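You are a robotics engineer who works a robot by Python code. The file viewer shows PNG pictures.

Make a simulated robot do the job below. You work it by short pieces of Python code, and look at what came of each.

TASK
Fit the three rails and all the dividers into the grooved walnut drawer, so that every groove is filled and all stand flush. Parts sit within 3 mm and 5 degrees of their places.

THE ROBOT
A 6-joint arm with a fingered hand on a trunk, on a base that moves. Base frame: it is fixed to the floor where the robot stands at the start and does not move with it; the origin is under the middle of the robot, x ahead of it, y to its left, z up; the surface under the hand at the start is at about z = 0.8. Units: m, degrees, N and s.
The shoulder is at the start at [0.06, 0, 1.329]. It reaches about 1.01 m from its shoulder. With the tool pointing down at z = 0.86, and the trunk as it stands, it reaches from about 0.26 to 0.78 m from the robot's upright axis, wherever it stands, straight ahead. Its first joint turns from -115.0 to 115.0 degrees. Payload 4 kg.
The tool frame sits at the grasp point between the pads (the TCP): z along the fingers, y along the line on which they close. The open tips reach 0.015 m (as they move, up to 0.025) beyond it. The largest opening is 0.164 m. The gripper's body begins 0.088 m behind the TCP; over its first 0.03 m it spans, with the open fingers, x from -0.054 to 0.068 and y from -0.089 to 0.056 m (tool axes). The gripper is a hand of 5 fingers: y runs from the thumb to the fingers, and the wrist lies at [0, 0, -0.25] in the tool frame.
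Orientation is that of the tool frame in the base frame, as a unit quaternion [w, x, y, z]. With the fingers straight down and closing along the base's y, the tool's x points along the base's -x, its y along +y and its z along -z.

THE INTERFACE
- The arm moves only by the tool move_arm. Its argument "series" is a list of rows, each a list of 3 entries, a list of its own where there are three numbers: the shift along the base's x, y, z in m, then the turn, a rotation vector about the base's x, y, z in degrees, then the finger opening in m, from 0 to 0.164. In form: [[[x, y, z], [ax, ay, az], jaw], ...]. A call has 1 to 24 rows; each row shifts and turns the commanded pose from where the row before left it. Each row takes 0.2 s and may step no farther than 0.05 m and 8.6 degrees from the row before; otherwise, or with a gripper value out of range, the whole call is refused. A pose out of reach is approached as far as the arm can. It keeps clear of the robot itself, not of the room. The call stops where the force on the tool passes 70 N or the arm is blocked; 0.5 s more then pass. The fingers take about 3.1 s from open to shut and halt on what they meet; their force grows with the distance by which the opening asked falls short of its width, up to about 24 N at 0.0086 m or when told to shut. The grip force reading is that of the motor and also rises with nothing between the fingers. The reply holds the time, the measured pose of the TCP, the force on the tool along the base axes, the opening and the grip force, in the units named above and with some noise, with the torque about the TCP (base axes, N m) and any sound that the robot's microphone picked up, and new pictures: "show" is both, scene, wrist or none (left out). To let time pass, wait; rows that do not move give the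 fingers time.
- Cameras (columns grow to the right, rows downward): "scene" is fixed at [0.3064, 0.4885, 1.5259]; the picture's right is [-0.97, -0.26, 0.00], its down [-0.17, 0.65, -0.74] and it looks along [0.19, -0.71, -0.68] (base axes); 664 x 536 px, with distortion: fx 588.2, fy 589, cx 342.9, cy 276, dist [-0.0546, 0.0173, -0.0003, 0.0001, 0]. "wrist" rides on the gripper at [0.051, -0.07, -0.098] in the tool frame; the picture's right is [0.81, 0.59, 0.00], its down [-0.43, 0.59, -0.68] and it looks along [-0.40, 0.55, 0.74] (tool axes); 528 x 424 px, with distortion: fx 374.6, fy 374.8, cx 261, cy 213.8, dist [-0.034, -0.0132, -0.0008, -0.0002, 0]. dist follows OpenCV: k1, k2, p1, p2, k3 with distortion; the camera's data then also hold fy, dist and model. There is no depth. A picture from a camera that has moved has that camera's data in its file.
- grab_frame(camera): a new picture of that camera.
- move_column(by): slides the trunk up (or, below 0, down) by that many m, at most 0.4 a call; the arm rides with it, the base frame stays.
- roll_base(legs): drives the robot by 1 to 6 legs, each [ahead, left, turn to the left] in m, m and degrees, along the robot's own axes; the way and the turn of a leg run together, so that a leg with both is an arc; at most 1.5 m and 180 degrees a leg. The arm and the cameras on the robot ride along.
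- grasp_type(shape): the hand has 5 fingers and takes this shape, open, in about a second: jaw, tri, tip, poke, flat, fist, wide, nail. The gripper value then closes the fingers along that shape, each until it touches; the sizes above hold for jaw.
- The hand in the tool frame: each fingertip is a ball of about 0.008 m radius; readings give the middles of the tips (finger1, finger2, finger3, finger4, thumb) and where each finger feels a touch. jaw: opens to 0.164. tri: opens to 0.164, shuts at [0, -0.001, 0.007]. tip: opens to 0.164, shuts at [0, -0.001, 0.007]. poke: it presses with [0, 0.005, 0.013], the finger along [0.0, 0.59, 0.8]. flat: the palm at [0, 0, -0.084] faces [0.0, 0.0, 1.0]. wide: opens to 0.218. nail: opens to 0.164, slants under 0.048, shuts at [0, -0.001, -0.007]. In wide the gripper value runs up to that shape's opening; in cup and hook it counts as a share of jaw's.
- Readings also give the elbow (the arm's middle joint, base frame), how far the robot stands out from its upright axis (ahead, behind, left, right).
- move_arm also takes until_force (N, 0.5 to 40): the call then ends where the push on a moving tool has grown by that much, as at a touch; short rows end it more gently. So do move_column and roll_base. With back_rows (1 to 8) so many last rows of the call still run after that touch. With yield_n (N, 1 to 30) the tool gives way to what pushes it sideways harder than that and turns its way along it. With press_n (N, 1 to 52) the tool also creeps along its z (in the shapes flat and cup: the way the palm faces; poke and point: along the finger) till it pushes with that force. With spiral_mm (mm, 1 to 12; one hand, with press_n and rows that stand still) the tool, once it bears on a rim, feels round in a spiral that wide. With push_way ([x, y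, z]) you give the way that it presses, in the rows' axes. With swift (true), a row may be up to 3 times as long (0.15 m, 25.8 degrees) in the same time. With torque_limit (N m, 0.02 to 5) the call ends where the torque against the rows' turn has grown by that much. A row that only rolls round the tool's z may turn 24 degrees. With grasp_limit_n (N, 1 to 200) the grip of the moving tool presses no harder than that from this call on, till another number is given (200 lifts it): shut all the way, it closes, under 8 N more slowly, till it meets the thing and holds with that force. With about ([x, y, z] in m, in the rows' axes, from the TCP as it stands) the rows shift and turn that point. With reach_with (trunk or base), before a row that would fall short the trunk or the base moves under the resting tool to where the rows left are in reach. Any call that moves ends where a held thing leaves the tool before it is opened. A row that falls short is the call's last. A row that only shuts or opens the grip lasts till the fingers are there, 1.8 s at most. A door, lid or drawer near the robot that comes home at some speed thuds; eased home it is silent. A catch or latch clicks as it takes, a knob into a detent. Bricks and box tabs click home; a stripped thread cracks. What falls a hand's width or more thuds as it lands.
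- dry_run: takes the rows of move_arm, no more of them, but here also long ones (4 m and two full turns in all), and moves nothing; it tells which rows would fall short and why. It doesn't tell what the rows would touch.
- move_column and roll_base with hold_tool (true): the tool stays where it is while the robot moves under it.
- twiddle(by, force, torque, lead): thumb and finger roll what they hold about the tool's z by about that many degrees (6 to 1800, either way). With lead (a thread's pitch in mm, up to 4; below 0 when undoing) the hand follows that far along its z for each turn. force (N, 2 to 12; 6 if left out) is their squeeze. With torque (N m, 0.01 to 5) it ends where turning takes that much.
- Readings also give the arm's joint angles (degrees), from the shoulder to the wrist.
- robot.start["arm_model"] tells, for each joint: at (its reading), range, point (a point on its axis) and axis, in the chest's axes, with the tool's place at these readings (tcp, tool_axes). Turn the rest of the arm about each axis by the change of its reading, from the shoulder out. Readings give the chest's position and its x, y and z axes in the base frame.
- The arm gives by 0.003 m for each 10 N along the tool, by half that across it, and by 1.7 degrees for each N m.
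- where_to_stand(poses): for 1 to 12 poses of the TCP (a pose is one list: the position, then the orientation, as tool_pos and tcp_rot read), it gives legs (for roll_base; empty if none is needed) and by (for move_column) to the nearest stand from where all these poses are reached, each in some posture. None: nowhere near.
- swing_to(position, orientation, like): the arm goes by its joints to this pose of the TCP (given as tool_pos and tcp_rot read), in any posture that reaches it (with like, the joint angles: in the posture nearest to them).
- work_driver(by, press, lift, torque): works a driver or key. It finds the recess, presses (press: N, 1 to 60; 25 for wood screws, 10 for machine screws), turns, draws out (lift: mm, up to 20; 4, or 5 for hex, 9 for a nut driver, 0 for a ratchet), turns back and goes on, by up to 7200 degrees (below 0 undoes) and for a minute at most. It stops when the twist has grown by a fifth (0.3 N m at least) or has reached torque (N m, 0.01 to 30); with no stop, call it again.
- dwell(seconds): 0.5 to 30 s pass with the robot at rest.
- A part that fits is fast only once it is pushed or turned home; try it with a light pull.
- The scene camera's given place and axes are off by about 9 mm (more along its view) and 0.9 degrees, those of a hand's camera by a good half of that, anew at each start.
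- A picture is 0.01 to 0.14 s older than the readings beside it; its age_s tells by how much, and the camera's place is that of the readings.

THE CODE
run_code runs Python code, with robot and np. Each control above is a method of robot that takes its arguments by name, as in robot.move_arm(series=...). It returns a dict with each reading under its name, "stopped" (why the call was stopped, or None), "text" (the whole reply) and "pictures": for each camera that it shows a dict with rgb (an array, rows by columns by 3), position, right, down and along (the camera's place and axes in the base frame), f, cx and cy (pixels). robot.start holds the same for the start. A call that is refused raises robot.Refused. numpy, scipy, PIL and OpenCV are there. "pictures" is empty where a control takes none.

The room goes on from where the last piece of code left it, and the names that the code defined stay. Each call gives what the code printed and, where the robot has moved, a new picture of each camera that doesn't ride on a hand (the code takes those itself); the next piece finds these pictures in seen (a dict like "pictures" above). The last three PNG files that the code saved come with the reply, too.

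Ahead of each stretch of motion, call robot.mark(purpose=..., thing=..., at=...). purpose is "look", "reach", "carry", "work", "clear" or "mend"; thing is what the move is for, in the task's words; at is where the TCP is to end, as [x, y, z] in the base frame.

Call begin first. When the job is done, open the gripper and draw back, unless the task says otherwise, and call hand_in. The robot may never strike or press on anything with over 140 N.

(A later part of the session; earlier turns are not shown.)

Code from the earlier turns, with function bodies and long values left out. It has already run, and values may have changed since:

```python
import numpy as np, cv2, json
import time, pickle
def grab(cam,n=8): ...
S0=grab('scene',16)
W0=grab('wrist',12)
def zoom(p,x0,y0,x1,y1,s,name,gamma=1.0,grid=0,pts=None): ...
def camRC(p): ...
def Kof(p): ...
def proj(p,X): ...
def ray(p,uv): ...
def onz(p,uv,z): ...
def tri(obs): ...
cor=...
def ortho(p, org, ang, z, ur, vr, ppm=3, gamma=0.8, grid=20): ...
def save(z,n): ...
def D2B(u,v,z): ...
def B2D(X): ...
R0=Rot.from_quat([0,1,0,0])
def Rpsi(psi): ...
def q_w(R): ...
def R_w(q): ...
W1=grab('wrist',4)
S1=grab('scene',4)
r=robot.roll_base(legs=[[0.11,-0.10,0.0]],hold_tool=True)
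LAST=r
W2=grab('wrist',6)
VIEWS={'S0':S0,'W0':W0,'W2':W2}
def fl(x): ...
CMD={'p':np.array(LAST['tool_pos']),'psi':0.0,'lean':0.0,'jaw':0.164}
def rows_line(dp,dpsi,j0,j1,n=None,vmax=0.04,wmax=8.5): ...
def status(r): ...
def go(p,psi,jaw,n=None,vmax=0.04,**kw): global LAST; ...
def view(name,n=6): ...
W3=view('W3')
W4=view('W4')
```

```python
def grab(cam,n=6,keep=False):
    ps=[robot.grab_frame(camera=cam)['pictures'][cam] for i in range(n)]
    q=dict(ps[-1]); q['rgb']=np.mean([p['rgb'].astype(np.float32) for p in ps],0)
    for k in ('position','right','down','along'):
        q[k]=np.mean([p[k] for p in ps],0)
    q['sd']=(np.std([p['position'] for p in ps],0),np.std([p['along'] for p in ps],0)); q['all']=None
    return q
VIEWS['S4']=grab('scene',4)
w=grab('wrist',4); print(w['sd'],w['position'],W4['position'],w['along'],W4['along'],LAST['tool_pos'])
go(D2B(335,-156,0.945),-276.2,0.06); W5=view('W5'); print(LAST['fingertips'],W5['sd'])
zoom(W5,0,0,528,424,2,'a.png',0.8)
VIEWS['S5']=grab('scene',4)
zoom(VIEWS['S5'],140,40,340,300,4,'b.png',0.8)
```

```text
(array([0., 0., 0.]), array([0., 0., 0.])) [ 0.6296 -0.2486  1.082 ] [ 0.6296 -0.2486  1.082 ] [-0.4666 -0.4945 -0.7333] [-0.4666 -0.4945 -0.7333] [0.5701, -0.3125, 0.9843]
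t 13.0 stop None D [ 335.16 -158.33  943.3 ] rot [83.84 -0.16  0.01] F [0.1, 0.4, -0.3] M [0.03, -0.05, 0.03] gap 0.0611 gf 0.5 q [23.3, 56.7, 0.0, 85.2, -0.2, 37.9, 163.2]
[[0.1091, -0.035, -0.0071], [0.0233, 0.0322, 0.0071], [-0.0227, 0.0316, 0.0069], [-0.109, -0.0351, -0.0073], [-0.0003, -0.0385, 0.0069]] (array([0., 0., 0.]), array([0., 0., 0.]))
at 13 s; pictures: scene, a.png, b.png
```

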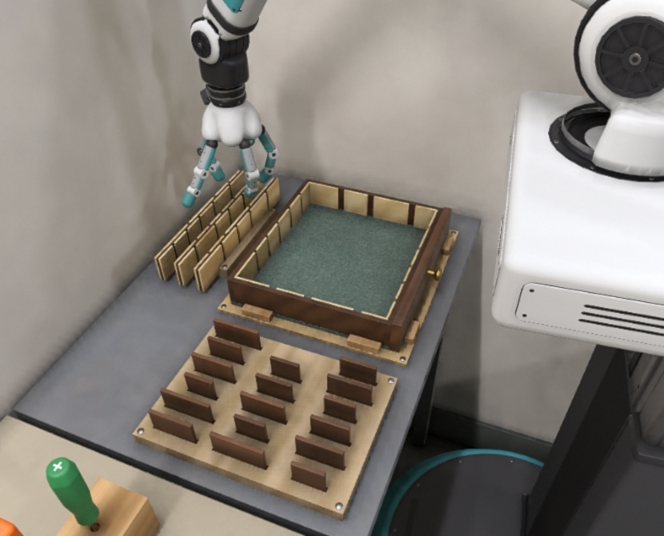

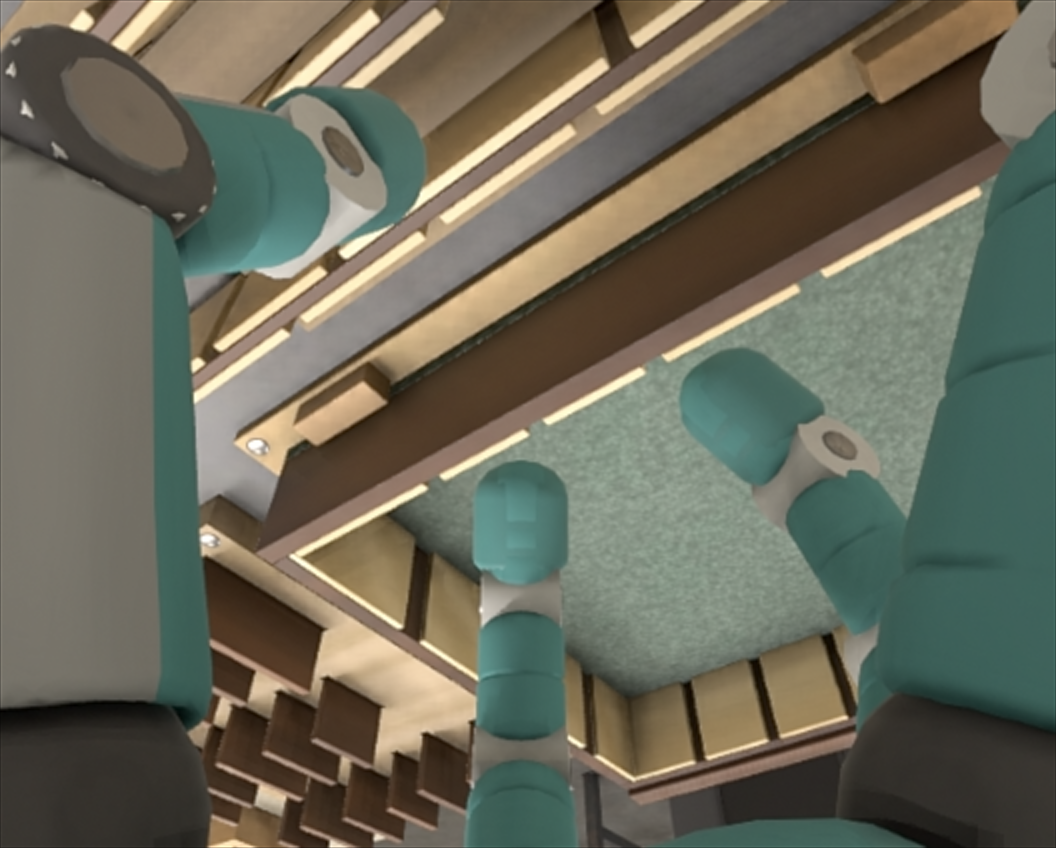

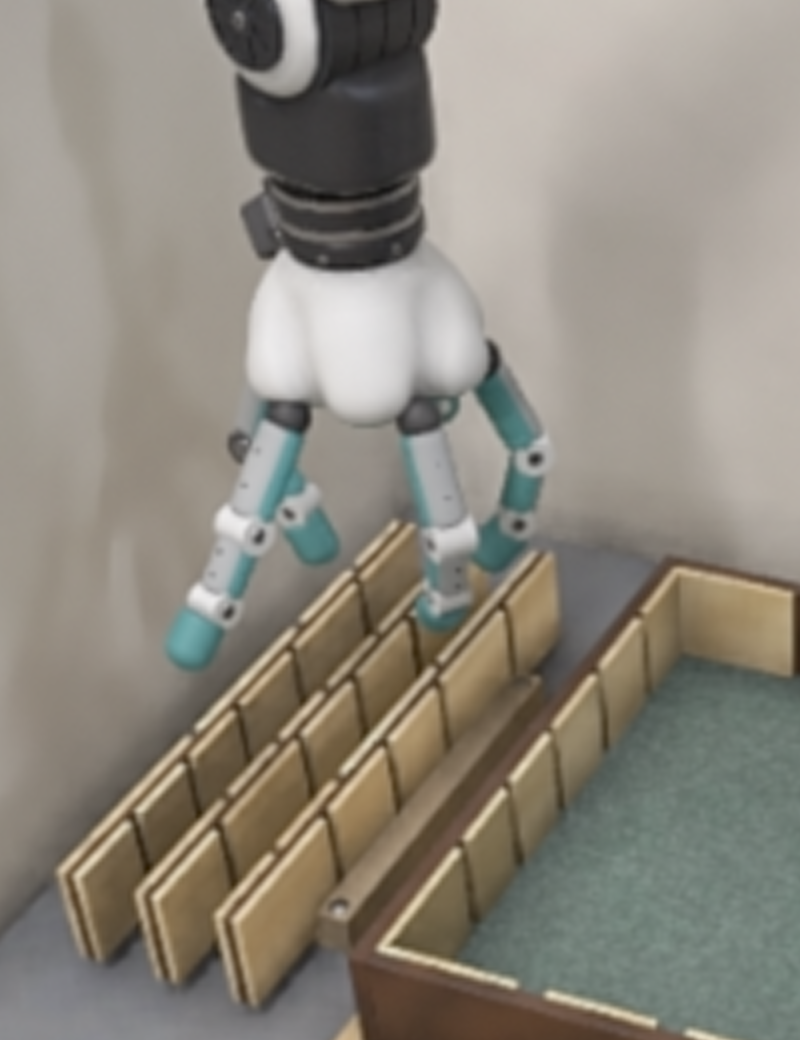

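```python
src=r'''
import numpy as np, cv2
from scipy.spatial.transform import Rotation as Rot
from scipy.ndimage import map_coordinates, gaussian_filter
from scipy.optimize import least_squares
# all lengths here in mm, world = base frame
def nomRC(p):
    R=np.array([p['right'],p['down'],p['along']],float); u,s,vt=np.linalg.svd(R)
    return u@vt,np.array(p['position'],float)*1000
def rv(x): return Rot.from_rotvec(np.radians(x)).as_matrix()
def corr(R,C,c):   # c: shift (cam axes, mm), turn (cam axes, deg)
    return rv(c[3:6]).T@R, C+R.T@np.array(c[:3])
def pj(p,R,C,X):
    Y=(X-C)@R.T; z=np.maximum(Y[:,2],1e-3)
    x=Y[:,0]/z; y=Y[:,1]/z; k1,k2,p1,p2,k3=p['dist']; r2=np.minimum(x*x+y*y,1.5)
    f=1+k1*r2+k2*r2*r2
    return np.stack([p['f']*(x*f+2*p1*x*y+p2*(r2+2*x*x))+p['cx'],p['fy']*(y*f+p1*(r2+2*y*y)+2*p2*x*y)+p['cy']],1)
def Rz(a):
    a=np.radians(a); c,s=np.cos(a),np.sin(a); return np.array([[c,-s,0],[s,c,0],[0,0,1.]])
def occluded(C,X,boxes,eps=0.6):
    occ=np.zeros(len(X),bool)
    for (R,t,lo,hi) in boxes:
        o=(C-t)@R; d=(X-C)@R; d=np.where(np.abs(d)<1e-9,1e-9,d)
        t1=(np.array(lo)+0.15-o)/d; t2=(np.array(hi)-0.15-o)/d
        tn=np.minimum(t1,t2).max(1); tf=np.maximum(t1,t2).min(1)
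        L=np.linalg.norm(d,axis=1)
        occ|=(tn<tf)&(tn>0)&(tn<1-eps/L)
    return occ
def spans(lo,hi,cs,w):
    cs=sorted(cs); a=[lo]+[c+w/2 for c in cs]; b=[c-w/2 for c in cs]+[hi]
    return list(zip(a,b))
def pad_edges(axis,back,face,sp,h,ends=(False,False)):
    # pads run along `axis` (0:u,1:v); back= coordinate against walnut, face= exposed side. top at z=0.
    # edge: A,B, bright dir, needed face normal (or 0), n samples, kind
    E=[];Bx=[]; sg=np.sign(face-back)
    def P(al,ac,z): return (al,ac,z) if axis==0 else (ac,al,z)
    up=(0,0,1)
    for i,(a,b) in enumerate(sp):
        ma=6 if i==0 else 2.0; mb=6 if i==len(sp)-1 else 2.0
        E.append((P(a+ma,back,0),P(b-mb,back,0),P(0,sg,0),up,8,0))
        E.append((P(a+ma,face,0),P(b-mb,face,0),P(0,-sg,0),up,8,1))
        for (e,s,use) in ((a,1,i>0 or ends[0]),(b,-1,i<len(sp)-1 or ends[1])):
            if not use: continue
            E.append((P(e,back+0.4*(face-back),0),P(e,back+0.6*(face-back),0),P(s,0,0),up,2,2))
            E.append((P(e,face,-4),P(e,face,-h+8),P(s,0,0),P(0,sg,0),6,3))
        lo=P(a,min(back,face),-h); hi=P(b,max(back,face),0); Bx.append((lo,hi))
    return E,Bx
def expand(E):
    P=[];T=[];S=[];N=[];K=[]
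    A=np.array([e[0] for e in E],float); B=np.array([e[1] for e in E],float); n=np.array([e[4] for e in E])
    idx=np.repeat(np.arange(len(E)),n); f=np.concatenate([(np.arange(k)+0.5)/k for k in n])
    P=A[idx]+(B-A)[idx]*f[:,None]; T=(B-A)[idx]; T/=np.linalg.norm(T,axis=1)[:,None]
    return P,T,np.array([e[2] for e in E],float)[idx],np.array([e[3] for e in E],float)[idx],np.array([e[5] for e in E])[idx]
def drawer_geom(q):
    Hu,Hv,tp=q['Hu'],q['Hv'],q['tp']; h=50
    ur=[q['ur%d'%i] for i in range(3)]; vf=[q['vf%d'%i] for i in range(5)]; vb=[q['vb%d'%i] for i in range(5)]
    E=[];Bx=[]
    for ax,back,face,sp in ((0,Hv,Hv-tp,spans(-Hu,Hu,ur,q['wr'])),(0,-Hv,-Hv+tp,spans(-Hu,Hu,ur,q['wr'])),(1,-Hu,-Hu+tp,spans(-Hv,Hv,vf,q['wd'])),(1,Hu,Hu-tp,spans(-Hv,Hv,vb,q['wd']))):
        e,b=pad_edges(ax,back,face,sp,h); E+=e; Bx+=b
    w=8.5
    Bx+=[((-Hu-w,Hv,-55),(Hu+w,Hv+w,0)),((-Hu-w,-Hv-w,-55),(Hu+w,-Hv,0)),((Hu,-Hv,-55),(Hu+w,Hv,0)),((-Hu-w,-Hv,-55),(-Hu,Hv,0)),((-Hu-w-15,-Hv-w-3,-55),(-Hu-w,Hv+w+3,4))]
    return E,Bx
RAILDEF={'C':(['vf%d'%i for i in range(5)],['l2_%d'%i for i in range(3)]),'A':(['l2_%d'%i for i in range(3)],['l3_%d'%i for i in range(4)]),'B':(['l3_%d'%i for i in range(4)],['vb%d'%i for i in range(5)])}
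def rail_geom(q,nm):   # frame as it will stand in the drawer
    L=q['Lr']/2; c=q['tc']/2; t=q['tr']/2; h=50
    E=[];Bx=[((-c,-L,-h),(c,L,0))]
    for sg,ks in zip((-1,1),RAILDEF[nm]):
        e,b=pad_edges(1,sg*c,sg*t,spans(-L,L,[q[k] for k in ks],q['wd']),h,(True,True)); E+=e; Bx+=b
    return E,Bx
def lum(p):
    if 'L' not in p:
        im=np.asarray(p['rgb'],np.float32); p['L']=gaussian_filter(0.6*im[...,0]+0.4*im[...,1],0.5)
    return p['L']
def measure(p,R,C,P,T,S,N,K,boxes,rng=2.5,gmin=6,maple=True,mask=None):
    uv=pj(p,R,C,P); t=pj(p,R,C,P+T*0.2)-uv; t/=np.linalg.norm(t,axis=1)[:,None]+1e-12
    n=np.c_[-t[:,1],t[:,0]]; s=pj(p,R,C,P+S*1.0)-uv; sn=(s*n).sum(1); n*=np.sign(sn)[:,None]
    H,W=p['rgb'].shape[:2]; V=C-P; V/=np.linalg.norm(V,axis=1)[:,None]
    ok=(uv[:,0]>4)&(uv[:,0]<W-5)&(uv[:,1]>4)&(uv[:,1]<H-5)&((P-C)@R[2]>20)&((V*N).sum(1)>0.15)&(np.abs(sn)>0.2)
    ok&=~occluded(C,P+S*0.4+N*0.05,boxes)
    if mask is not None: ok&=~mask[np.clip(uv[:,1].round().astype(int),0,H-1),np.clip(uv[:,0].round().astype(int),0,W-1)]
    ds=np.arange(-rng-1,rng+1.01,0.25); L=lum(p)
    xy=uv[:,None,:]+ds[None,:,None]*n[:,None,:]
    xy=np.clip(xy,-10,2000)
    pr=map_coordinates(L,[xy[...,1],xy[...,0]],order=3,mode='nearest')
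    g=(pr[:,4:]-pr[:,:-4]); dg=ds[2:-2]
    i=np.argmax(g*np.exp(-0.5*(dg/(rng*1.2))**2),1); ar=np.arange(len(P))
    for _ in range(4):
        i=np.clip(i,1,g.shape[1]-2); i=i+(g[ar,i+1]>g[ar,i])*1-(g[ar,i-1]>g[ar,i])*(g[ar,i+1]<=g[ar,i])
    ok&=(i>0)&(i<g.shape[1]-1); i=np.clip(i,1,g.shape[1]-2)
    a,b,c=g[ar,i-1],g[ar,i],g[ar,i+1]; off=dg[i]+0.25*np.clip(0.5*(a-c)/np.minimum(a-2*b+c,-1e-6),-1,1)
    ok&=b>gmin; m=uv+off[:,None]*n
    if maple:
        z=m+1.2*n; col=[map_coordinates(p['rgb'][...,k].astype(np.float32),[z[:,1],z[:,0]],order=1,mode='nearest') for k in range(3)]
        ok&=(col[0]>=col[1])&(col[0]-col[2]>14)
        z=m-1.5*n; col=[map_coordinates(p['rgb'][...,k].astype(np.float32),[z[:,1],z[:,0]],order=1,mode='nearest') for k in range(3)]
        ok&=~((col[1]-col[0]>22)&(col[2]-col[0]>14))
    return ok,m,n,b,uv
'''
open('vis.py','w').write(src); exec(src)
c0=D2B(133,-153.5,0.8568)*1000
Q=dict(dx=c0[0],dy=c0[1],dz=856.8,dyaw=-6.2,Hu=135.5,Hv=156.,tp=4.,wr=12.7,wd=6.3,ur0=-85.,ur1=0.5,ur2=63.5,Lr=311.,tc=4.,tr=12.)
for i,v in enumerate([110.5,65.5,20.5,-30,-96]): Q['vf%d'%i]=v
for i,v in enumerate([81.5,36.5,-8.5,-58.5,-109.5]): Q['vb%d'%i]=v
for i,v in enumerate([46,-50.5,-107]): Q['l2_%d'%i]=v
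for i,v in enumerate([102,31.5,-20.5,-76.5]): Q['l3_%d'%i]=v
for nm,u,yw in (('A',345.5,173.8),('B',386.5,-6.2),('C',427.5,-6.2)):
    c=D2B(u,-156,0.847)*1000; Q[nm+'x']=c[0]; Q[nm+'y']=c[1]; Q[nm+'yaw']=yw
Q['rz']=847.
for i in range(6): Q['he%d'%i]=0.; Q['sc%d'%i]=0.
def cam_of(q,name):
    p=VIEWS[name]; R,C=nomRC(p)
    if name[0]=='S': return corr(R,C,[q['sc%d'%i] for i in range(6)])
    # per view error about the TCP (base axes)
    d=np.array([q.get(name+'_%d'%i,0.) for i in range(6)]); tcp=C-R.T@(RT_CAM@CAM_T)
    dR=rv(d[3:]); R=R@dR.T; C=tcp+dR@(C-tcp)+d[:3]
    return corr(R,C,[q['he%d'%i] for i in range(6)])
Rn,Cn=nomRC(W0); Rt=R0.as_matrix(); RT_CAM=Rn@Rt; CAM_T=Rt.T@(Cn-np.array(robot.start['tool_pos'])*1000)
print(RT_CAM,CAM_T)
def world0(q):
    out=[]
    E,Bx=drawer_geom(q); out.append((Rz(q['dyaw']),np.array([q['dx'],q['dy'],q['dz']]),E,Bx))
    for nm in 'ABC':
        E,Bx=rail_geom(q,nm); out.append((Rz(q[nm+'yaw']),np.array([q[nm+'x'],q[nm+'y'],q['rz']]),E,Bx))
    return out
def flatten(objs):
    L=[[] for _ in range(5)]; boxes=[]
    for R,t,E,Bx in objs:
        boxes+=[(R,t,lo,hi) for lo,hi in Bx]
        if not E: continue
        P,T,S,N,K=expand(E)
        for l,a in zip(L,(P@R.T+t,T@R.T,S@R.T,N@R.T,K)): l.append(a)
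    return [np.concatenate(l) for l in L],boxes
def overlay(name,q,objs,s=2,box=None):
    p=VIEWS[name]; R,C=cam_of(q,name); (P,T,S,N,K),boxes=flatten(objs)
    uv=pj(p,R,C,P); v=~occluded(C,P+S*0.4+N*0.05,boxes)&(((C-P)*N).sum(1)>0)&((P-C)@R[2]>20)
    box=box or (0,0,p['rgb'].shape[1],p['rgb'].shape[0])
    z=zoom(p,*box,s,'tmp.jpg',0.8)
    for x,y in uv[v]:
        if -50<x<900 and -50<y<900: cv2.circle(z,(int(round((x-box[0])*s+(s-1)/2)),int(round((y-box[1])*s+(s-1)/2))),1,(255,0,0),-1)
    return z
save(overlay('W3',Q,world0(Q)),'a.png'); save(overlay('W4',Q,world0(Q)),'b.png'); save(overlay('W5',Q,world0(Q)),'c.png')
```

```text
[[ 0.8082  0.5889  0.0001]
 [-0.4327  0.5941 -0.6781]
 [-0.3994  0.548   0.735 ]] [ 51.2 -70.9 -97.2]
at 13 s; pictures: a.png, b.png, c.png
```

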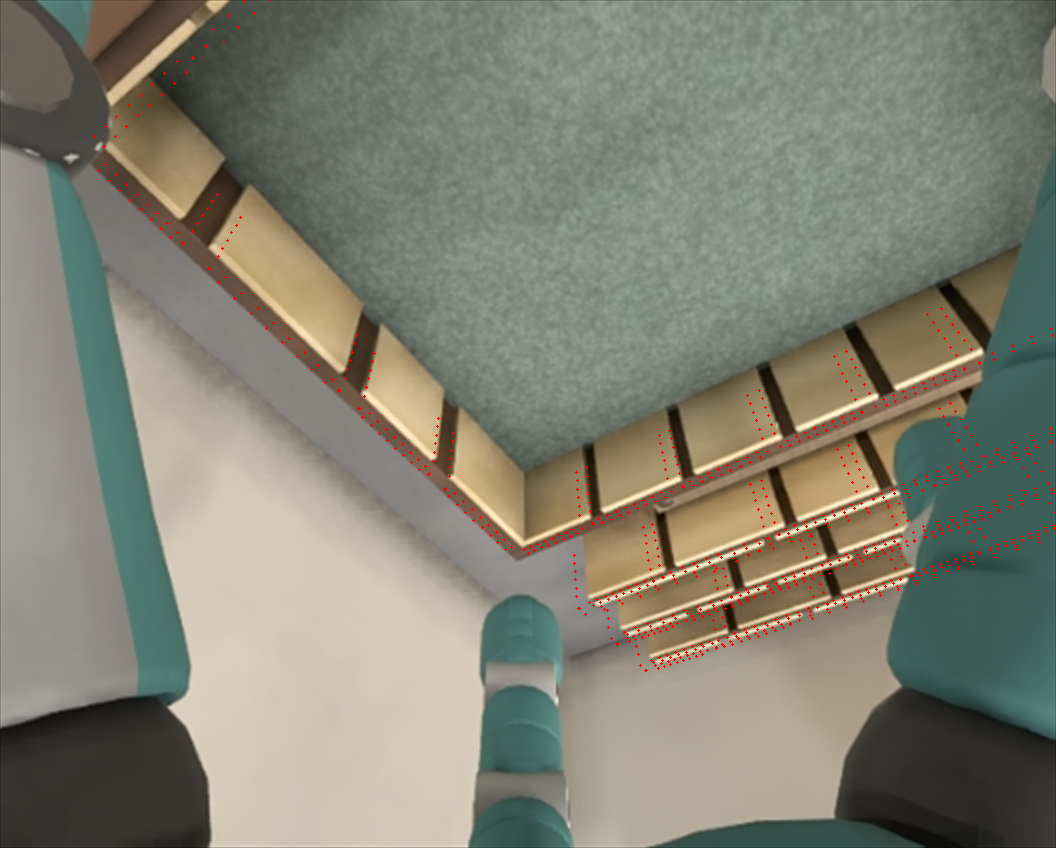

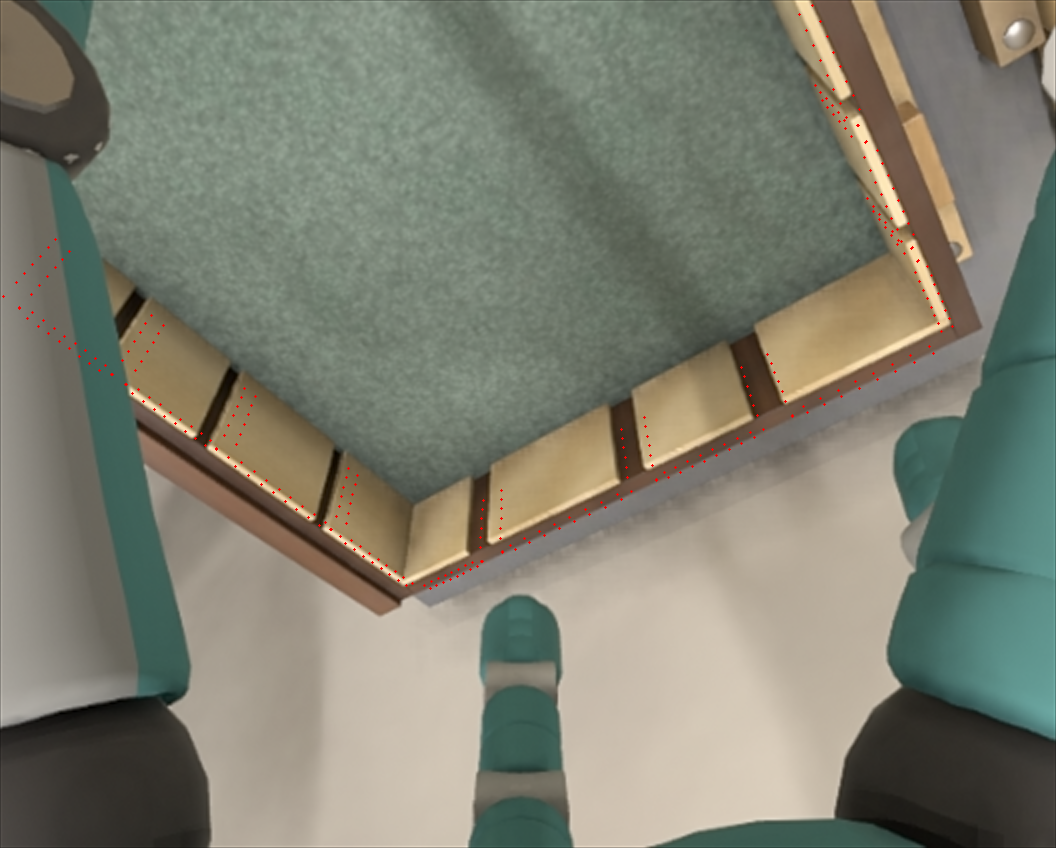

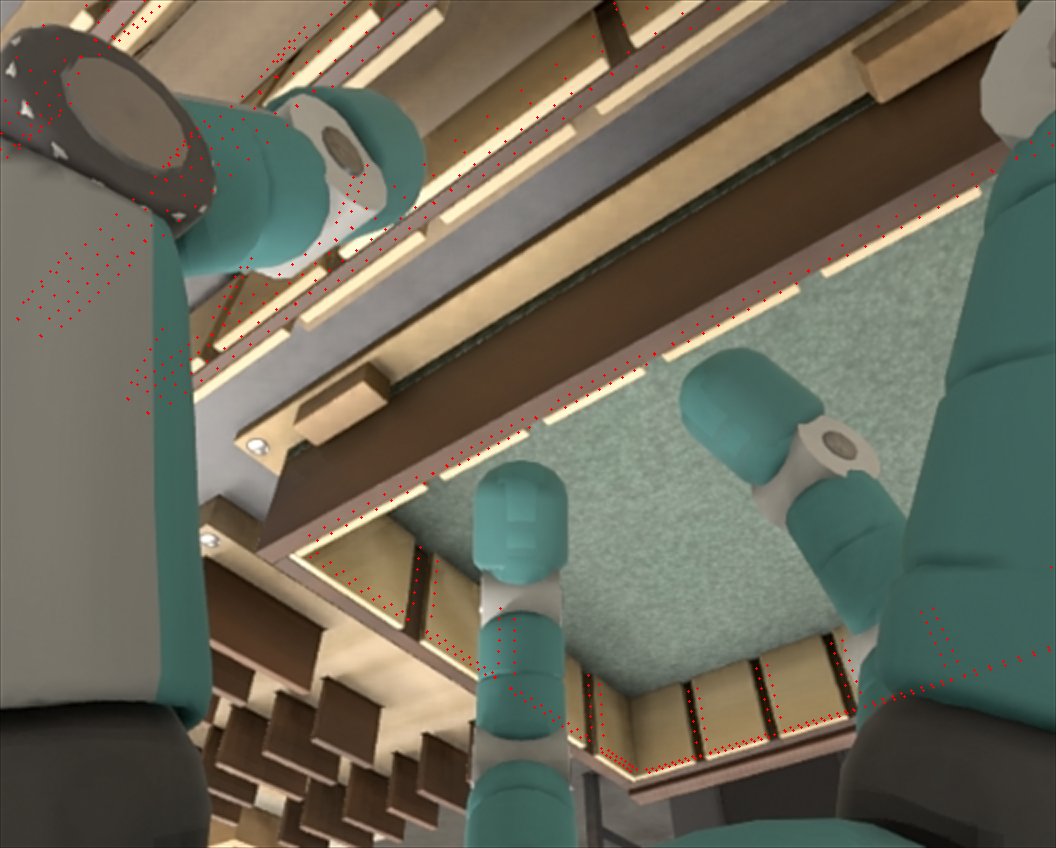

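```python
def dpt(q,k):
    Hu=q['Hu']-q['tp']/2; Hv=q['Hv']-q['tp']/2
    if k[0]=='c': x=(Hu*k[1],Hv*k[2],0)
    elif k[0]=='g': x=(q['ur%d'%k[1]],Hv*k[2],0)
    elif k[0]=='f': x=(-Hu,q['vf%d'%k[1]],0)
    elif k[0]=='b': x=(Hu,q['vb%d'%k[1]],0)
    else:
        nm=k[0]; x=(k[1]*4.,q[k[2]] if isinstance(k[2],str) else k[2]*q['Lr']/2,0)
        return Rz(q[nm+'yaw'])@np.array(x,float)+[q[nm+'x'],q[nm+'y'],q['rz']]
    return Rz(q['dyaw'])@np.array(x,float)+[q['dx'],q['dy'],q['dz']]
h=lambda x,y:(x/2-0.25,y/2-0.25)
PT=[('W3',('c',1,-1),h(522,546)),('W3',('g',0,-1),h(196,232)),('W3',('g',1,-1),h(354,385)),('W3',('g',2,-1),h(445,469)),('W3',('b',4),h(596,516)),('W3',('b',3),h(688,476)),('W3',('b',2),h(788,434)),('W3',('b',1),h(886,394)),('W3',('f',4),h(199,14)),
('W3',('A',0,1),h(598,603)),('W3',('B',0,-1),h(626,631)),('W3',('C',0,-1),h(654,660)),
('W4',('c',-1,-1),h(404,582)),('W4',('g',0,-1),h(478,548)),('W4',('g',1,-1),h(632,474)),('W4',('g',2,-1),h(768,408)),('W4',('c',1,-1),h(941,322)),('W4',('f',4),h(319,523)),('W4',('f',3),h(202,441)),('W4',('b',4),h(904,231)),('W4',('b',3),h(849,104)),
('W5',('c',1,1),h(299,556)),('W5',('c',-1,1),h(636,779)),('W5',('b',0),h(434,482)),('W5',('b',1),h(536,427)),('W5',('b',2),h(654,364)),('W5',('b',3),h(811,280)),('W5',('f',0),h(700,759)),('W5',('f',1),h(773,737)),('W5',('g',2,1),h(412,634)),
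('W5',('A',1,'l3_3'),h(296,327)),('W5',('A',1,'l3_2'),h(433,227)),('W5',('A',1,'l3_1'),h(586,118)),('W5',('A',-1,'l2_2'),h(207,355)),('W5',('A',-1,'l2_1'),h(333,259)),('W5',('A',-1,'l2_0'),h(620,57)),
('S0',('A',0,-1),(196.3,269.3)),('S0',('B',0,1),(176.3,263.5)),('S0',('C',0,1),(157,258)),('S0',('A',0,1),(275.6,178)),('S0',('B',0,-1),(258,173.8)),('S0',('C',0,-1),(241,170.3)),('S0',('c',1,-1),(308.5,182)),('S0',('c',-1,-1),(436,210))]
mp={'c+y-x':('c',-1,1),'c+y+x':('c',1,1),'g3':('g',2,1),'g2':('g',1,1),'g1':('g',0,1),'f1':('f',0),'f2':('f',1),'f3':('f',2),'f4':('f',3),'g1far':('g',0,-1)}
for k,v in mp.items(): PT+=[('S0',v,cor[k][0]),('W0',v,cor[k][1])]
def solve(q,keys,resf,prior,loss='soft_l1'):
    x0=np.array([q.get(k,0.) for k in keys])
    def f(x):
        qq=dict(q); qq.update(zip(keys,x))
        return np.concatenate([resf(qq),[(qq[k]-m)/s for k,(m,s) in prior.items() if k in qq]])
    r=least_squares(f,x0,method='trf',x_scale='jac',max_nfev=12,diff_step=None)
    qq=dict(q); qq.update(zip(keys,r.x))
    sd=np.sqrt(np.diag(np.linalg.pinv(r.jac.T@r.jac)))
    return qq,dict(zip(keys,sd))
def rp(q): return np.concatenate([pj(VIEWS[n],*cam_of(q,n),dpt(q,k)[None])[0]-uv for n,k,uv in PT])/0.6
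PRI={}
for i in range(3): PRI['he%d'%i]=(0,4);PRI['he%d'%(i+3)]=(0,0.5);PRI['sc%d'%i]=(0,8);PRI['sc%d'%(i+3)]=(0,0.8)
dims=['Hu','Hv','Lr']+['ur%d'%i for i in range(3)]+['vf%d'%i for i in range(5)]+['vb%d'%i for i in range(5)]+['l2_%d'%i for i in range(3)]+['l3_%d'%i for i in range(4)]
pri=dict(PRI); pri.update({k:(Q[k],2.) for k in dims})
keys=list(PRI)+dims+['dx','dy','dz','dyaw','rz']+[n+s for n in 'ABC' for s in ('x','y','yaw')]
for n in ('W0','W3','W4','W5'):
    for i in range(6): keys.append(n+'_%d'%i); pri[n+'_%d'%i]=(0,0.4 if i<3 else 0.1)
Q1,sd=solve(Q,keys,rp,pri)
print({k:round(v,2) for k,v in Q1.items()}); print((rp(Q1)*0.6).round(1))
```

```text
{'dx': np.float64(515.99), 'dy': np.float64(-302.69), 'dz': np.float64(862.6), 'dyaw': np.float64(-5.92), 'Hu': np.float64(133.34), 'Hv': np.float64(153.52), 'tp': 4.0, 'wr': 12.7, 'wd': 6.3, 'ur0': np.float64(-83.72), 'ur1': np.float64(1.15), 'ur2': np.float64(63.21), 'Lr': np.float64(303.78), 'tc': 4.0, 'tr': 12.0, 'vf0': np.float64(108.57), 'vf1': np.float64(64.53), 'vf2': np.float64(20.58), 'vf3': np.float64(-30.02), 'vf4': np.float64(-94.56), 'vb0': np.float64(80.97), 'vb1': np.float64(36.67), 'vb2': np.float64(-7.4), 'vb3': np.float64(-57.28), 'vb4': np.float64(-107.48), 'l2_0': np.float64(45.58), 'l2_1': np.float64(-48.3), 'l2_2': np.float64(-104.87), 'l3_0': np.float64(102.0), 'l3_1': np.float64(31.31), 'l3_2': np.float64(-18.76), 'l3_3': np.float64(-73.84), 'Ax': np.float64(722.51), 'Ay': np.float64(-322.28), 'Ayaw': np.float64(173.92), 'Bx': np.float64(761.57), 'By': np.float64(-326.38), 'Byaw': np.float64(-6.32), 'Cx': np.float64(801.46), 'Cy': np.float64(-331.1), 'Cyaw': np.float64(-6.23), 'rz': np.float64(855.3), 'he0': np.float64(-1.23), 'sc0': np.float64(5.39), 'he1': np.float64(5.6), 'sc1': np.float64(0.57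), 'he2': np.float64(3.78), 'sc2': np.float64(6.72), 'he3': np.float64(-0.02), 'sc3': np.float64(0.07), 'he4': np.float64(0.39), 'sc4': np.float64(-0.21), 'he5': np.float64(-0.14), 'sc5': np.float64(-0.3), 'W0_0': np.float64(-0.57), 'W0_1': np.float64(0.22), 'W0_2': np.float64(0.28), 'W0_3': np.float64(0.08), 'W0_4': np.float64(0.05), 'W0_5': np.float64(0.08), 'W3_0': np.float64(0.29), 'W3_1': np.float64(-0.23), 'W3_2': np.float64(-0.57), 'W3_3': np.float64(-0.0), 'W3_4': np.float64(0.08), 'W3_5': np.float64(0.01), 'W4_0': np.float64(-0.28), 'W4_1': np.float64(-0.05), 'W4_2': np.float64(0.25), 'W4_3': np.float64(-0.01), 'W4_4': np.float64(0.02), 'W4_5': np.float64(-0.08), 'W5_0': np.float64(0.57), 'W5_1': np.float64(0.07), 'W5_2': np.float64(0.06), 'W5_3': np.float64(0.0), 'W5_4': np.float64(-0.01), 'W5_5': np.float64(0.01)}
[ 0.3 -0.3 -0.   0.1 -0.1 -0.5 -1.   0.2  0.1 -0.7  0.1  0.   0.5 -0.2  0.1 -0.8  0.8  1.4 -1.4 -0.5 -0.1  0.4  0.1  0.1 -0.3  0.3 -0.3 -0.5  0.1 -0.7 -0.1
 -0.4  1.  -0.1 -0.4  0.1 -0.2  0.3  0.1  0.4 -0.4  0.7 -1.4 -0.4 -0.6 -0.2 -0.1 -0.1  0.4 -0.1  0.4 -0.1 -0.2  0.2  0.5  0.2  0.6  0.4  0.4 -0.5 -1.  -1.1
 -0.3 -0.2  0.2  0.3  0.2  0.5  0.9  1.5 -0.5 -0.7 -0.2  0.1 -0.1  0.3 -0.   0.1 -0.6 -0.2  0.2  0.3  0.2 -0.1  0.3 -0.2 -0.3 -0.3 -0.1  0.1  0.7  0.2  0.2
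 -0.4 -0.1  0.5  0.3 -0.3 -0.8  0.4  0.2 -0.2 -0.3 -0.5  0.3  0.1  0.4 -0.5 -0.8  0.3  0.5  0.1  0.1  0.2  0.4  0.4  0.3 -0.3  0.4 -0.1  0.4 -0.1  0.5 -0.2
 -0.4  0.6 -0.4 -0. ]
at 13 s; pictures: none, as the robot has not moved
```

```python
def fingermask(p):
    im=cv2.GaussianBlur(np.asarray(p['rgb'],np.float32),(0,0),1.2)
    t=((im[...,1]-im[...,0]>0.22*im[...,1])&(im[...,2]-im[...,0]>0.15*im[...,1])&(im[...,1]>35)).astype(np.uint8)
    t=cv2.morphologyEx(t,cv2.MORPH_OPEN,np.ones((3,3),np.uint8))
    t=cv2.morphologyEx(t,cv2.MORPH_CLOSE,cv2.getStructuringElement(cv2.MORPH_ELLIPSE,(41,41)))
    if im.shape[1]==528:
        cv2.fillPoly(t,[np.array([(0,0),(45,0),(58,60),(45,95),(97,330),(108,424),(0,424)]),np.array([(528,0),(488,0),(490,90),(440,345),(415,424),(528,424)])],1)
        g=p.get('r',{}).get('finger_gap',0.164)
        if g<0.1: cv2.fillPoly(t,[np.array([(0,10),(60,15),(110,50),(190,60),(200,110),(150,145),(100,145),(110,424),(0,424)])],1)
    return cv2.dilate(t,np.ones((7,7),np.uint8))>0
def edge_fit(q,names,worldf,keys,pri,rngs=(2.5,1.8,1.2),extra=None,verbose=True,sig=0.5):
    for rng in rngs:
        M={}
        for n in names:
            p=VIEWS[n]
            if 'mask' not in p: p['mask']=fingermask(p)
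            (P,T,S,N,K),boxes=flatten(worldf(q,n)); R,C=cam_of(q,n)
            ok,m,nn,g,uv=measure(p,R,C,P,T,S,N,K,boxes,rng=rng,mask=p['mask'])
            if n[0]=='S': ok&=(K!=1)|True
            res=((uv-m)*nn).sum(1)+np.array([q.get('b%s%d'%(n[0],k),0.) for k in range(6)])[K]
            w=1/np.sqrt(1+(res/(0.4*rng))**2)*np.minimum(1,g/20)
            M[n]=(ok,m[ok],nn[ok],w[ok],K[ok])
        def rf(qq,split=False):
            out=[]; cache={}
            for n in names:
                key=VIEWS[n].get('state',0)
                if key not in cache: cache[key]=flatten(worldf(qq,n))[0][0]
                ok,m,nn,w,K=M[n]; uv=pj(VIEWS[n],*cam_of(qq,n),cache[key][ok])
                b=np.array([qq.get('b%s%d'%(n[0],k),0.) for k in range(6)])[K]
                r=((uv-m)*nn).sum(1)+b
                out.append(r if split else r*w/sig)
            if split: return out
            if extra: out.append(extra(qq))
            return np.concatenate(out)
        q,sd=solve(q,keys,rf,pri)
    if verbose:
        for n,r in zip(names,rf(q,True)): print(n,len(r),'mad',round(1.48*np.median(np.abs(r)),3) if len(r) else None,end='; ')
        print()
    return q,sd,M
def show(q,sd,keys): print('  '.join('%s=%.2f(%.2f)'%(k,q[k],sd.get(k,0)) for k in keys))
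dims2=dims+['tp','wr','wd','tc','tr']
bk=['b%s%d'%(c,k) for c in 'SW' for k in range(4)]
pri=dict(PRI); pri.update({k:(Q1[k],2.) for k in dims2}); pri.update({k:(0,0.15) for k in bk})
keys=list(PRI)+dims2+bk+['dx','dy','dz','dyaw','rz']+[n+s for n in 'ABC' for s in ('x','y','yaw')]
names=['S0','W0','W2','W3','W4','W5']
for n in names[1:]:
    for i in range(6): keys.append(n+'_%d'%i); pri[n+'_%d'%i]=(0,0.4 if i<3 else 0.1)
t=time.time()
Q2,sd,M=edge_fit(Q1,names,lambda q,n:world0(q),keys,pri,rngs=(2.5,2.0,1.5,1.2)); print(time.time()-t)
show(Q2,sd,keys)
save(overlay('W3',Q2,world0(Q2),3,(40,0,480,350)),'a.png'); save(overlay('W5',Q2,world0(Q2),2.5),'b.png'); save(overlay('S0',Q2,world0(Q2),4,(145,160,460,340)),'c.png')
```

```text
S0 1227 mad 0.097; W0 301 mad 0.114; W2 286 mad 0.133; W3 647 mad 0.101; W4 238 mad 0.136; W5 412 mad 0.152; 
8.320685148239136
he0=-0.65(0.40)  he3=-0.13(0.05)  sc0=6.81(1.64)  sc3=0.42(0.04)  he1=7.08(2.45)  he4=0.32(0.08)  sc1=4.00(2.76)  sc4=-0.31(0.09)  he2=2.63(2.63)  he5=-0.18(0.09)  sc2=15.16(2.76)  sc5=-0.30(0.07)  Hu=132.34(0.20)  Hv=152.75(0.25)  Lr=305.18(0.59)  ur0=-83.34(0.14)  ur1=0.47(0.08)  ur2=62.35(0.12)  vf0=107.70(0.22)  vf1=63.80(0.17)  vf2=19.93(0.13)  vf3=-29.85(0.13)  vf4=-94.64(0.19)  vb0=79.78(0.17)  vb1=35.94(0.12)  vb2=-7.82(0.11)  vb3=-57.73(0.14)  vb4=-107.63(0.21)  l2_0=45.17(0.18)  l2_1=-49.89(0.32)  l2_2=-104.53(0.28)  l3_0=99.79(0.25)  l3_1=30.08(0.17)  l3_2=-19.73(0.14)  l3_3=-74.60(0.21)  tp=2.85(0.06)  wr=13.09(0.14)  wd=6.94(0.12)  tc=5.57(0.10)  tr=11.35(0.09)  bS0=-0.29(0.03)  bS1=-0.46(0.03)  bS2=-0.19(0.04)  bS3=-0.08(0.04)  bW0=-0.25(0.05)  bW1=-0.32(0.04)  bW2=-0.02(0.06)  bW3=-0.15(0.06)  dx=516.31(0.20)  dy=-302.34(0.23)  dz=865.59(3.61)  dyaw=-5.95(0.10)  rz=857.57(3.61)  Ax=721.57(0.40)  Ay=-323.45(0.44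)  Ayaw=174.04(0.10)  Bx=761.19(0.45)  By=-327.75(0.50)  Byaw=-5.94(0.11)  Cx=800.88(0.51)  Cy=-331.78(0.57)  Cyaw=-5.93(0.11)  W0_0=-0.49(0.28)  W0_1=0.16(0.31)  W0_2=0.32(0.28)  W0_3=0.07(0.06)  W0_4=0.07(0.06)  W0_5=0.07(0.05)  W2_0=0.39(0.28)  W2_1=-0.13(0.31)  W2_2=0.38(0.28)  W2_3=0.02(0.06)  W2_4=-0.01(0.06)  W2_5=0.02(0.05)  W3_0=0.36(0.32)  W3_1=-0.07(0.31)  W3_2=-0.21(0.24)  W3_3=-0.04(0.06)  W3_4=0.05(0.06)  W3_5=0.01(0.05)  W4_0=-0.29(0.32)  W4_1=0.31(0.32)  W4_2=-0.21(0.24)  W4_3=0.02(0.07)  W4_4=0.04(0.06)  W4_5=-0.07(0.05)  W5_0=0.05(0.36)  W5_1=-0.24(0.38)  W5_2=-0.25(0.26)  W5_3=-0.04(0.06)  W5_4=-0.02(0.06)  W5_5=-0.02(0.05)
at 13 s; pictures: a.png, b.png, c.png
```

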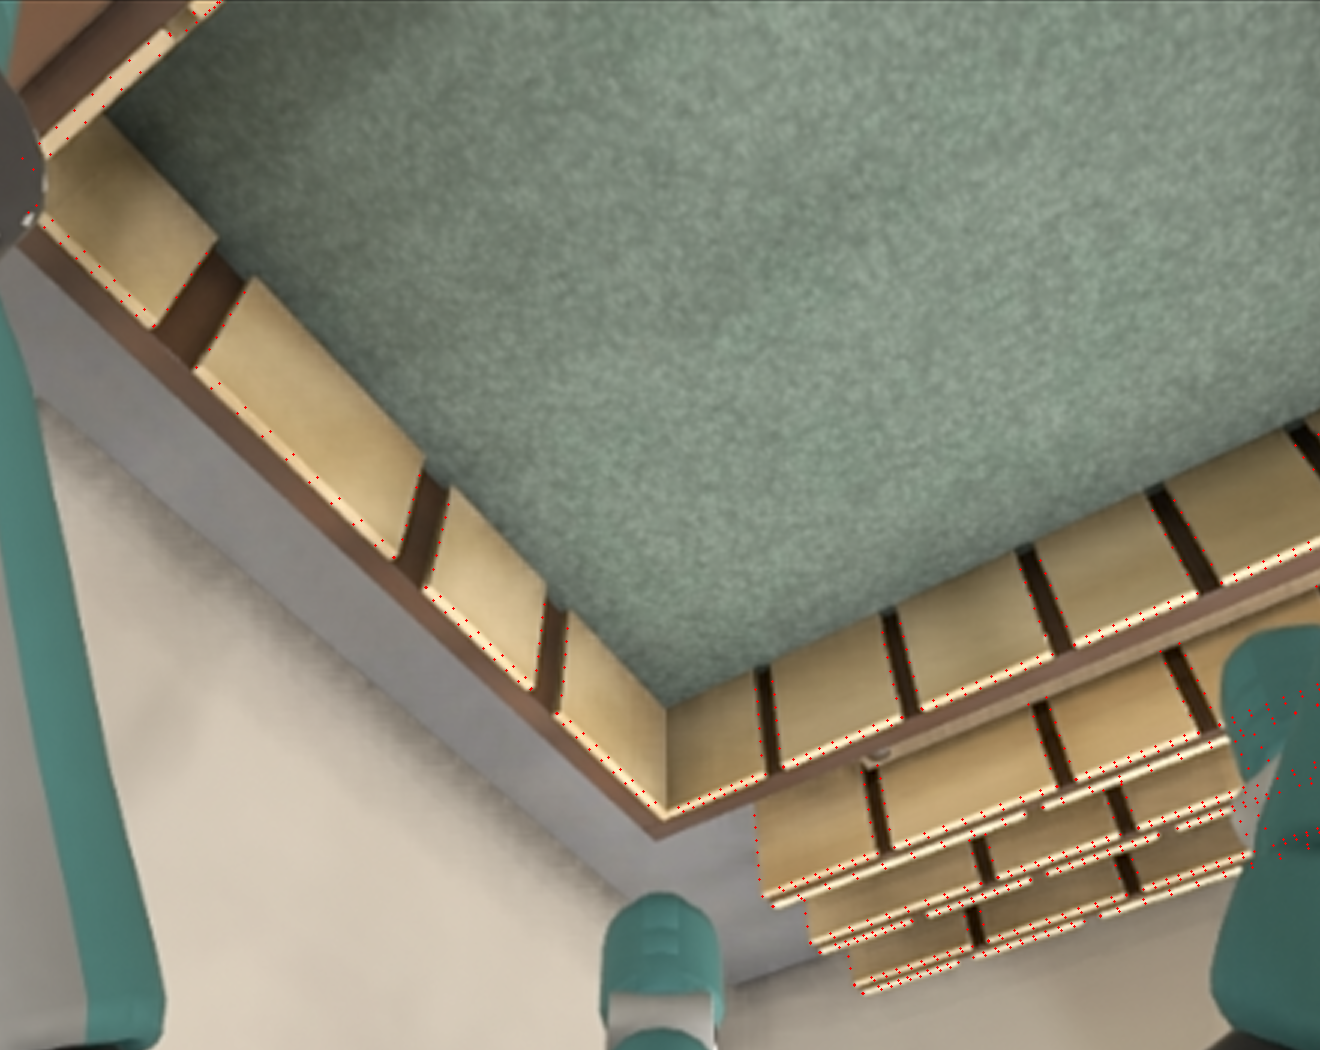

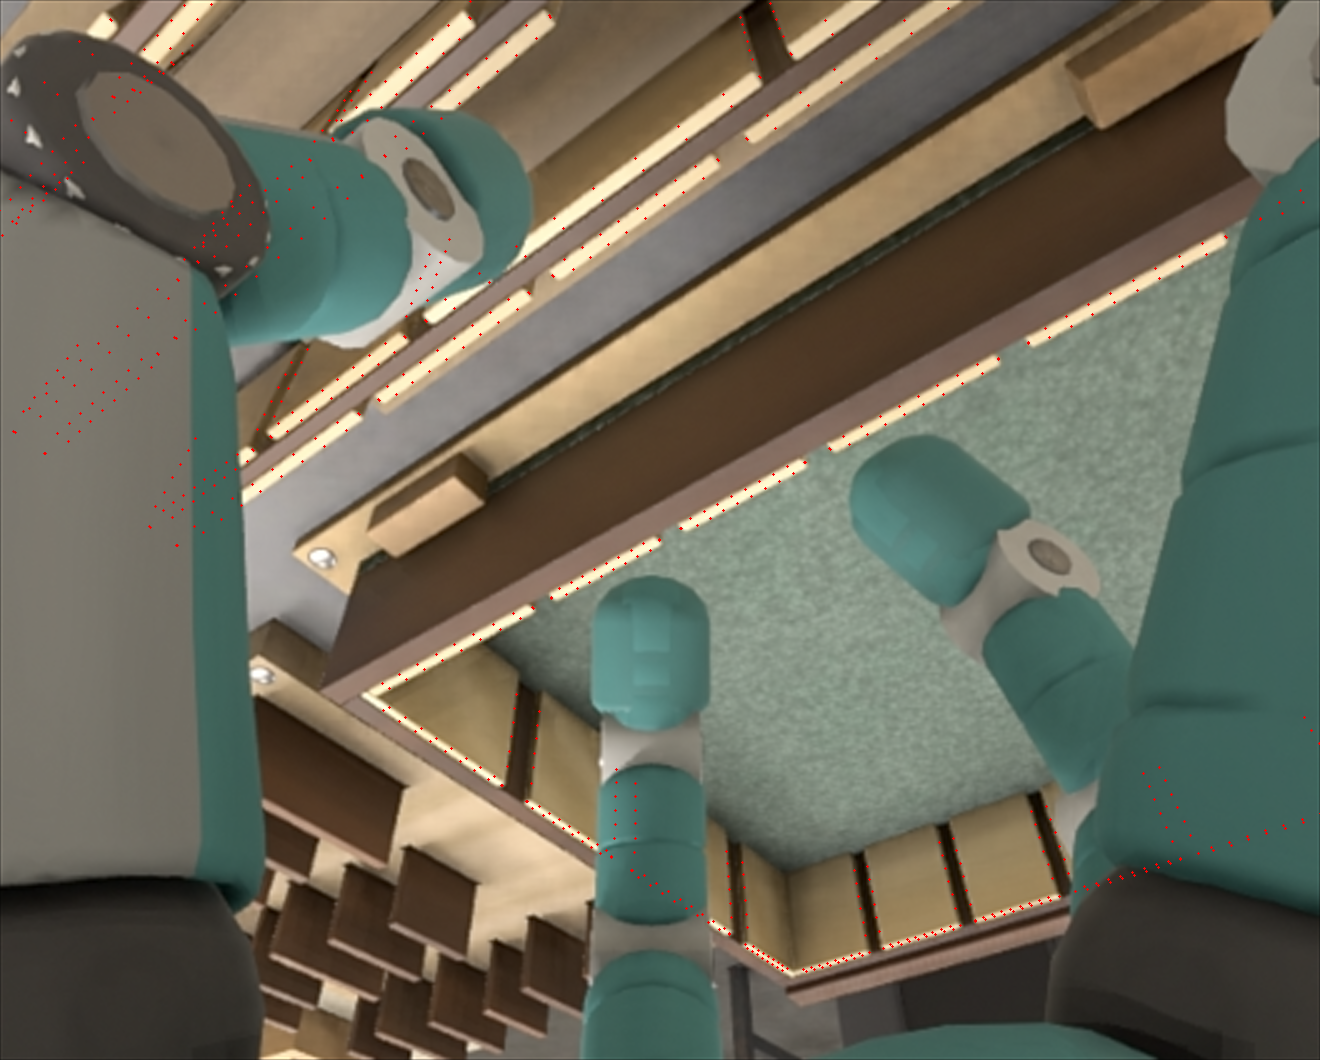

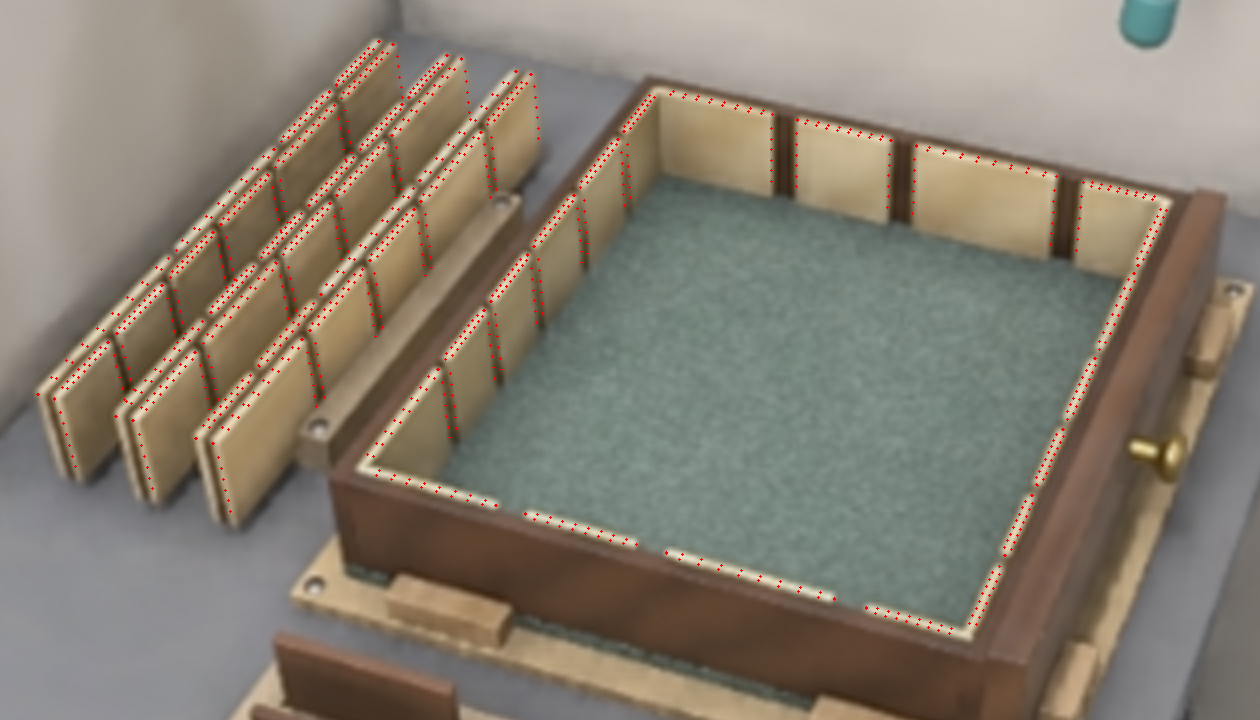

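```python
def cam_tool(q):
    return corr(RT_CAM,CAM_T,[q['he%d'%i] for i in range(6)])
print(cam_tool(Q2)[1], CAM_T)
def sphere_outline(p,R,C,c,r,n=60):
    d=c-C; L=np.linalg.norm(d); d/=L; a=np.cross(d,[0,0,1.]); a/=np.linalg.norm(a); b=np.cross(d,a)
    t=np.linspace(0,2*np.pi,n); rr=r*np.sqrt(1-(r/L)**2); cc=c-d*r*r/L
    return pj(p,R,C,cc+rr*(np.cos(t)[:,None]*a+np.sin(t)[:,None]*b))
def tips_over(name,q,box,s):
    p=VIEWS[name]; z=zoom(p,*box,s,'tmp.jpg',0.8,20); R,C=cam_tool(q)
    for c in np.array(p['r']['fingertips'])*1000:
        for r,col in ((8,(255,0,0)),(10,(255,255,0))):
            for x,y in sphere_outline(p,R,C,c,r):
                if abs(x)<1000 and abs(y)<1000: cv2.circle(z,(int(round((x-box[0])*s+(s-1)/2)),int(round((y-box[1])*s+(s-1)/2))),1,col,-1)
    return z
save(tips_over('W5',Q2,(120,30,440,330),4),'a.png'); save(tips_over('W3',Q2,(200,190,500,380),4),'b.png')
def tips_scene(name,r,q,box,s):
    p=VIEWS[name]; z=zoom(p,*box,s,'tmp.jpg',0.8,20); R,C=cam_of(q,name)
    T=np.array(r['fingertips'])@R_w(r['tcp_rot']).as_matrix().T*1000+np.array(r['tool_pos'])*1000
    for c in T:
        for x,y in sphere_outline(p,R,C,c,10,30): cv2.circle(z,(int(round((x-box[0])*s+(s-1)/2)),int(round((y-box[1])*s+(s-1)/2))),1,(255,0,0),-1)
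    return z
save(np.vstack([tips_scene('S4',W4['r'],Q2,(225,130,390,225),7),tips_scene('S5',W5['r'],Q2,(150,130,315,225),7)]),'c.png')
```

```text
[  46.5562  -65.6376 -100.0741] [ 51.2 -70.9 -97.2]
at 13 s; pictures: a.png, b.png, c.png
```

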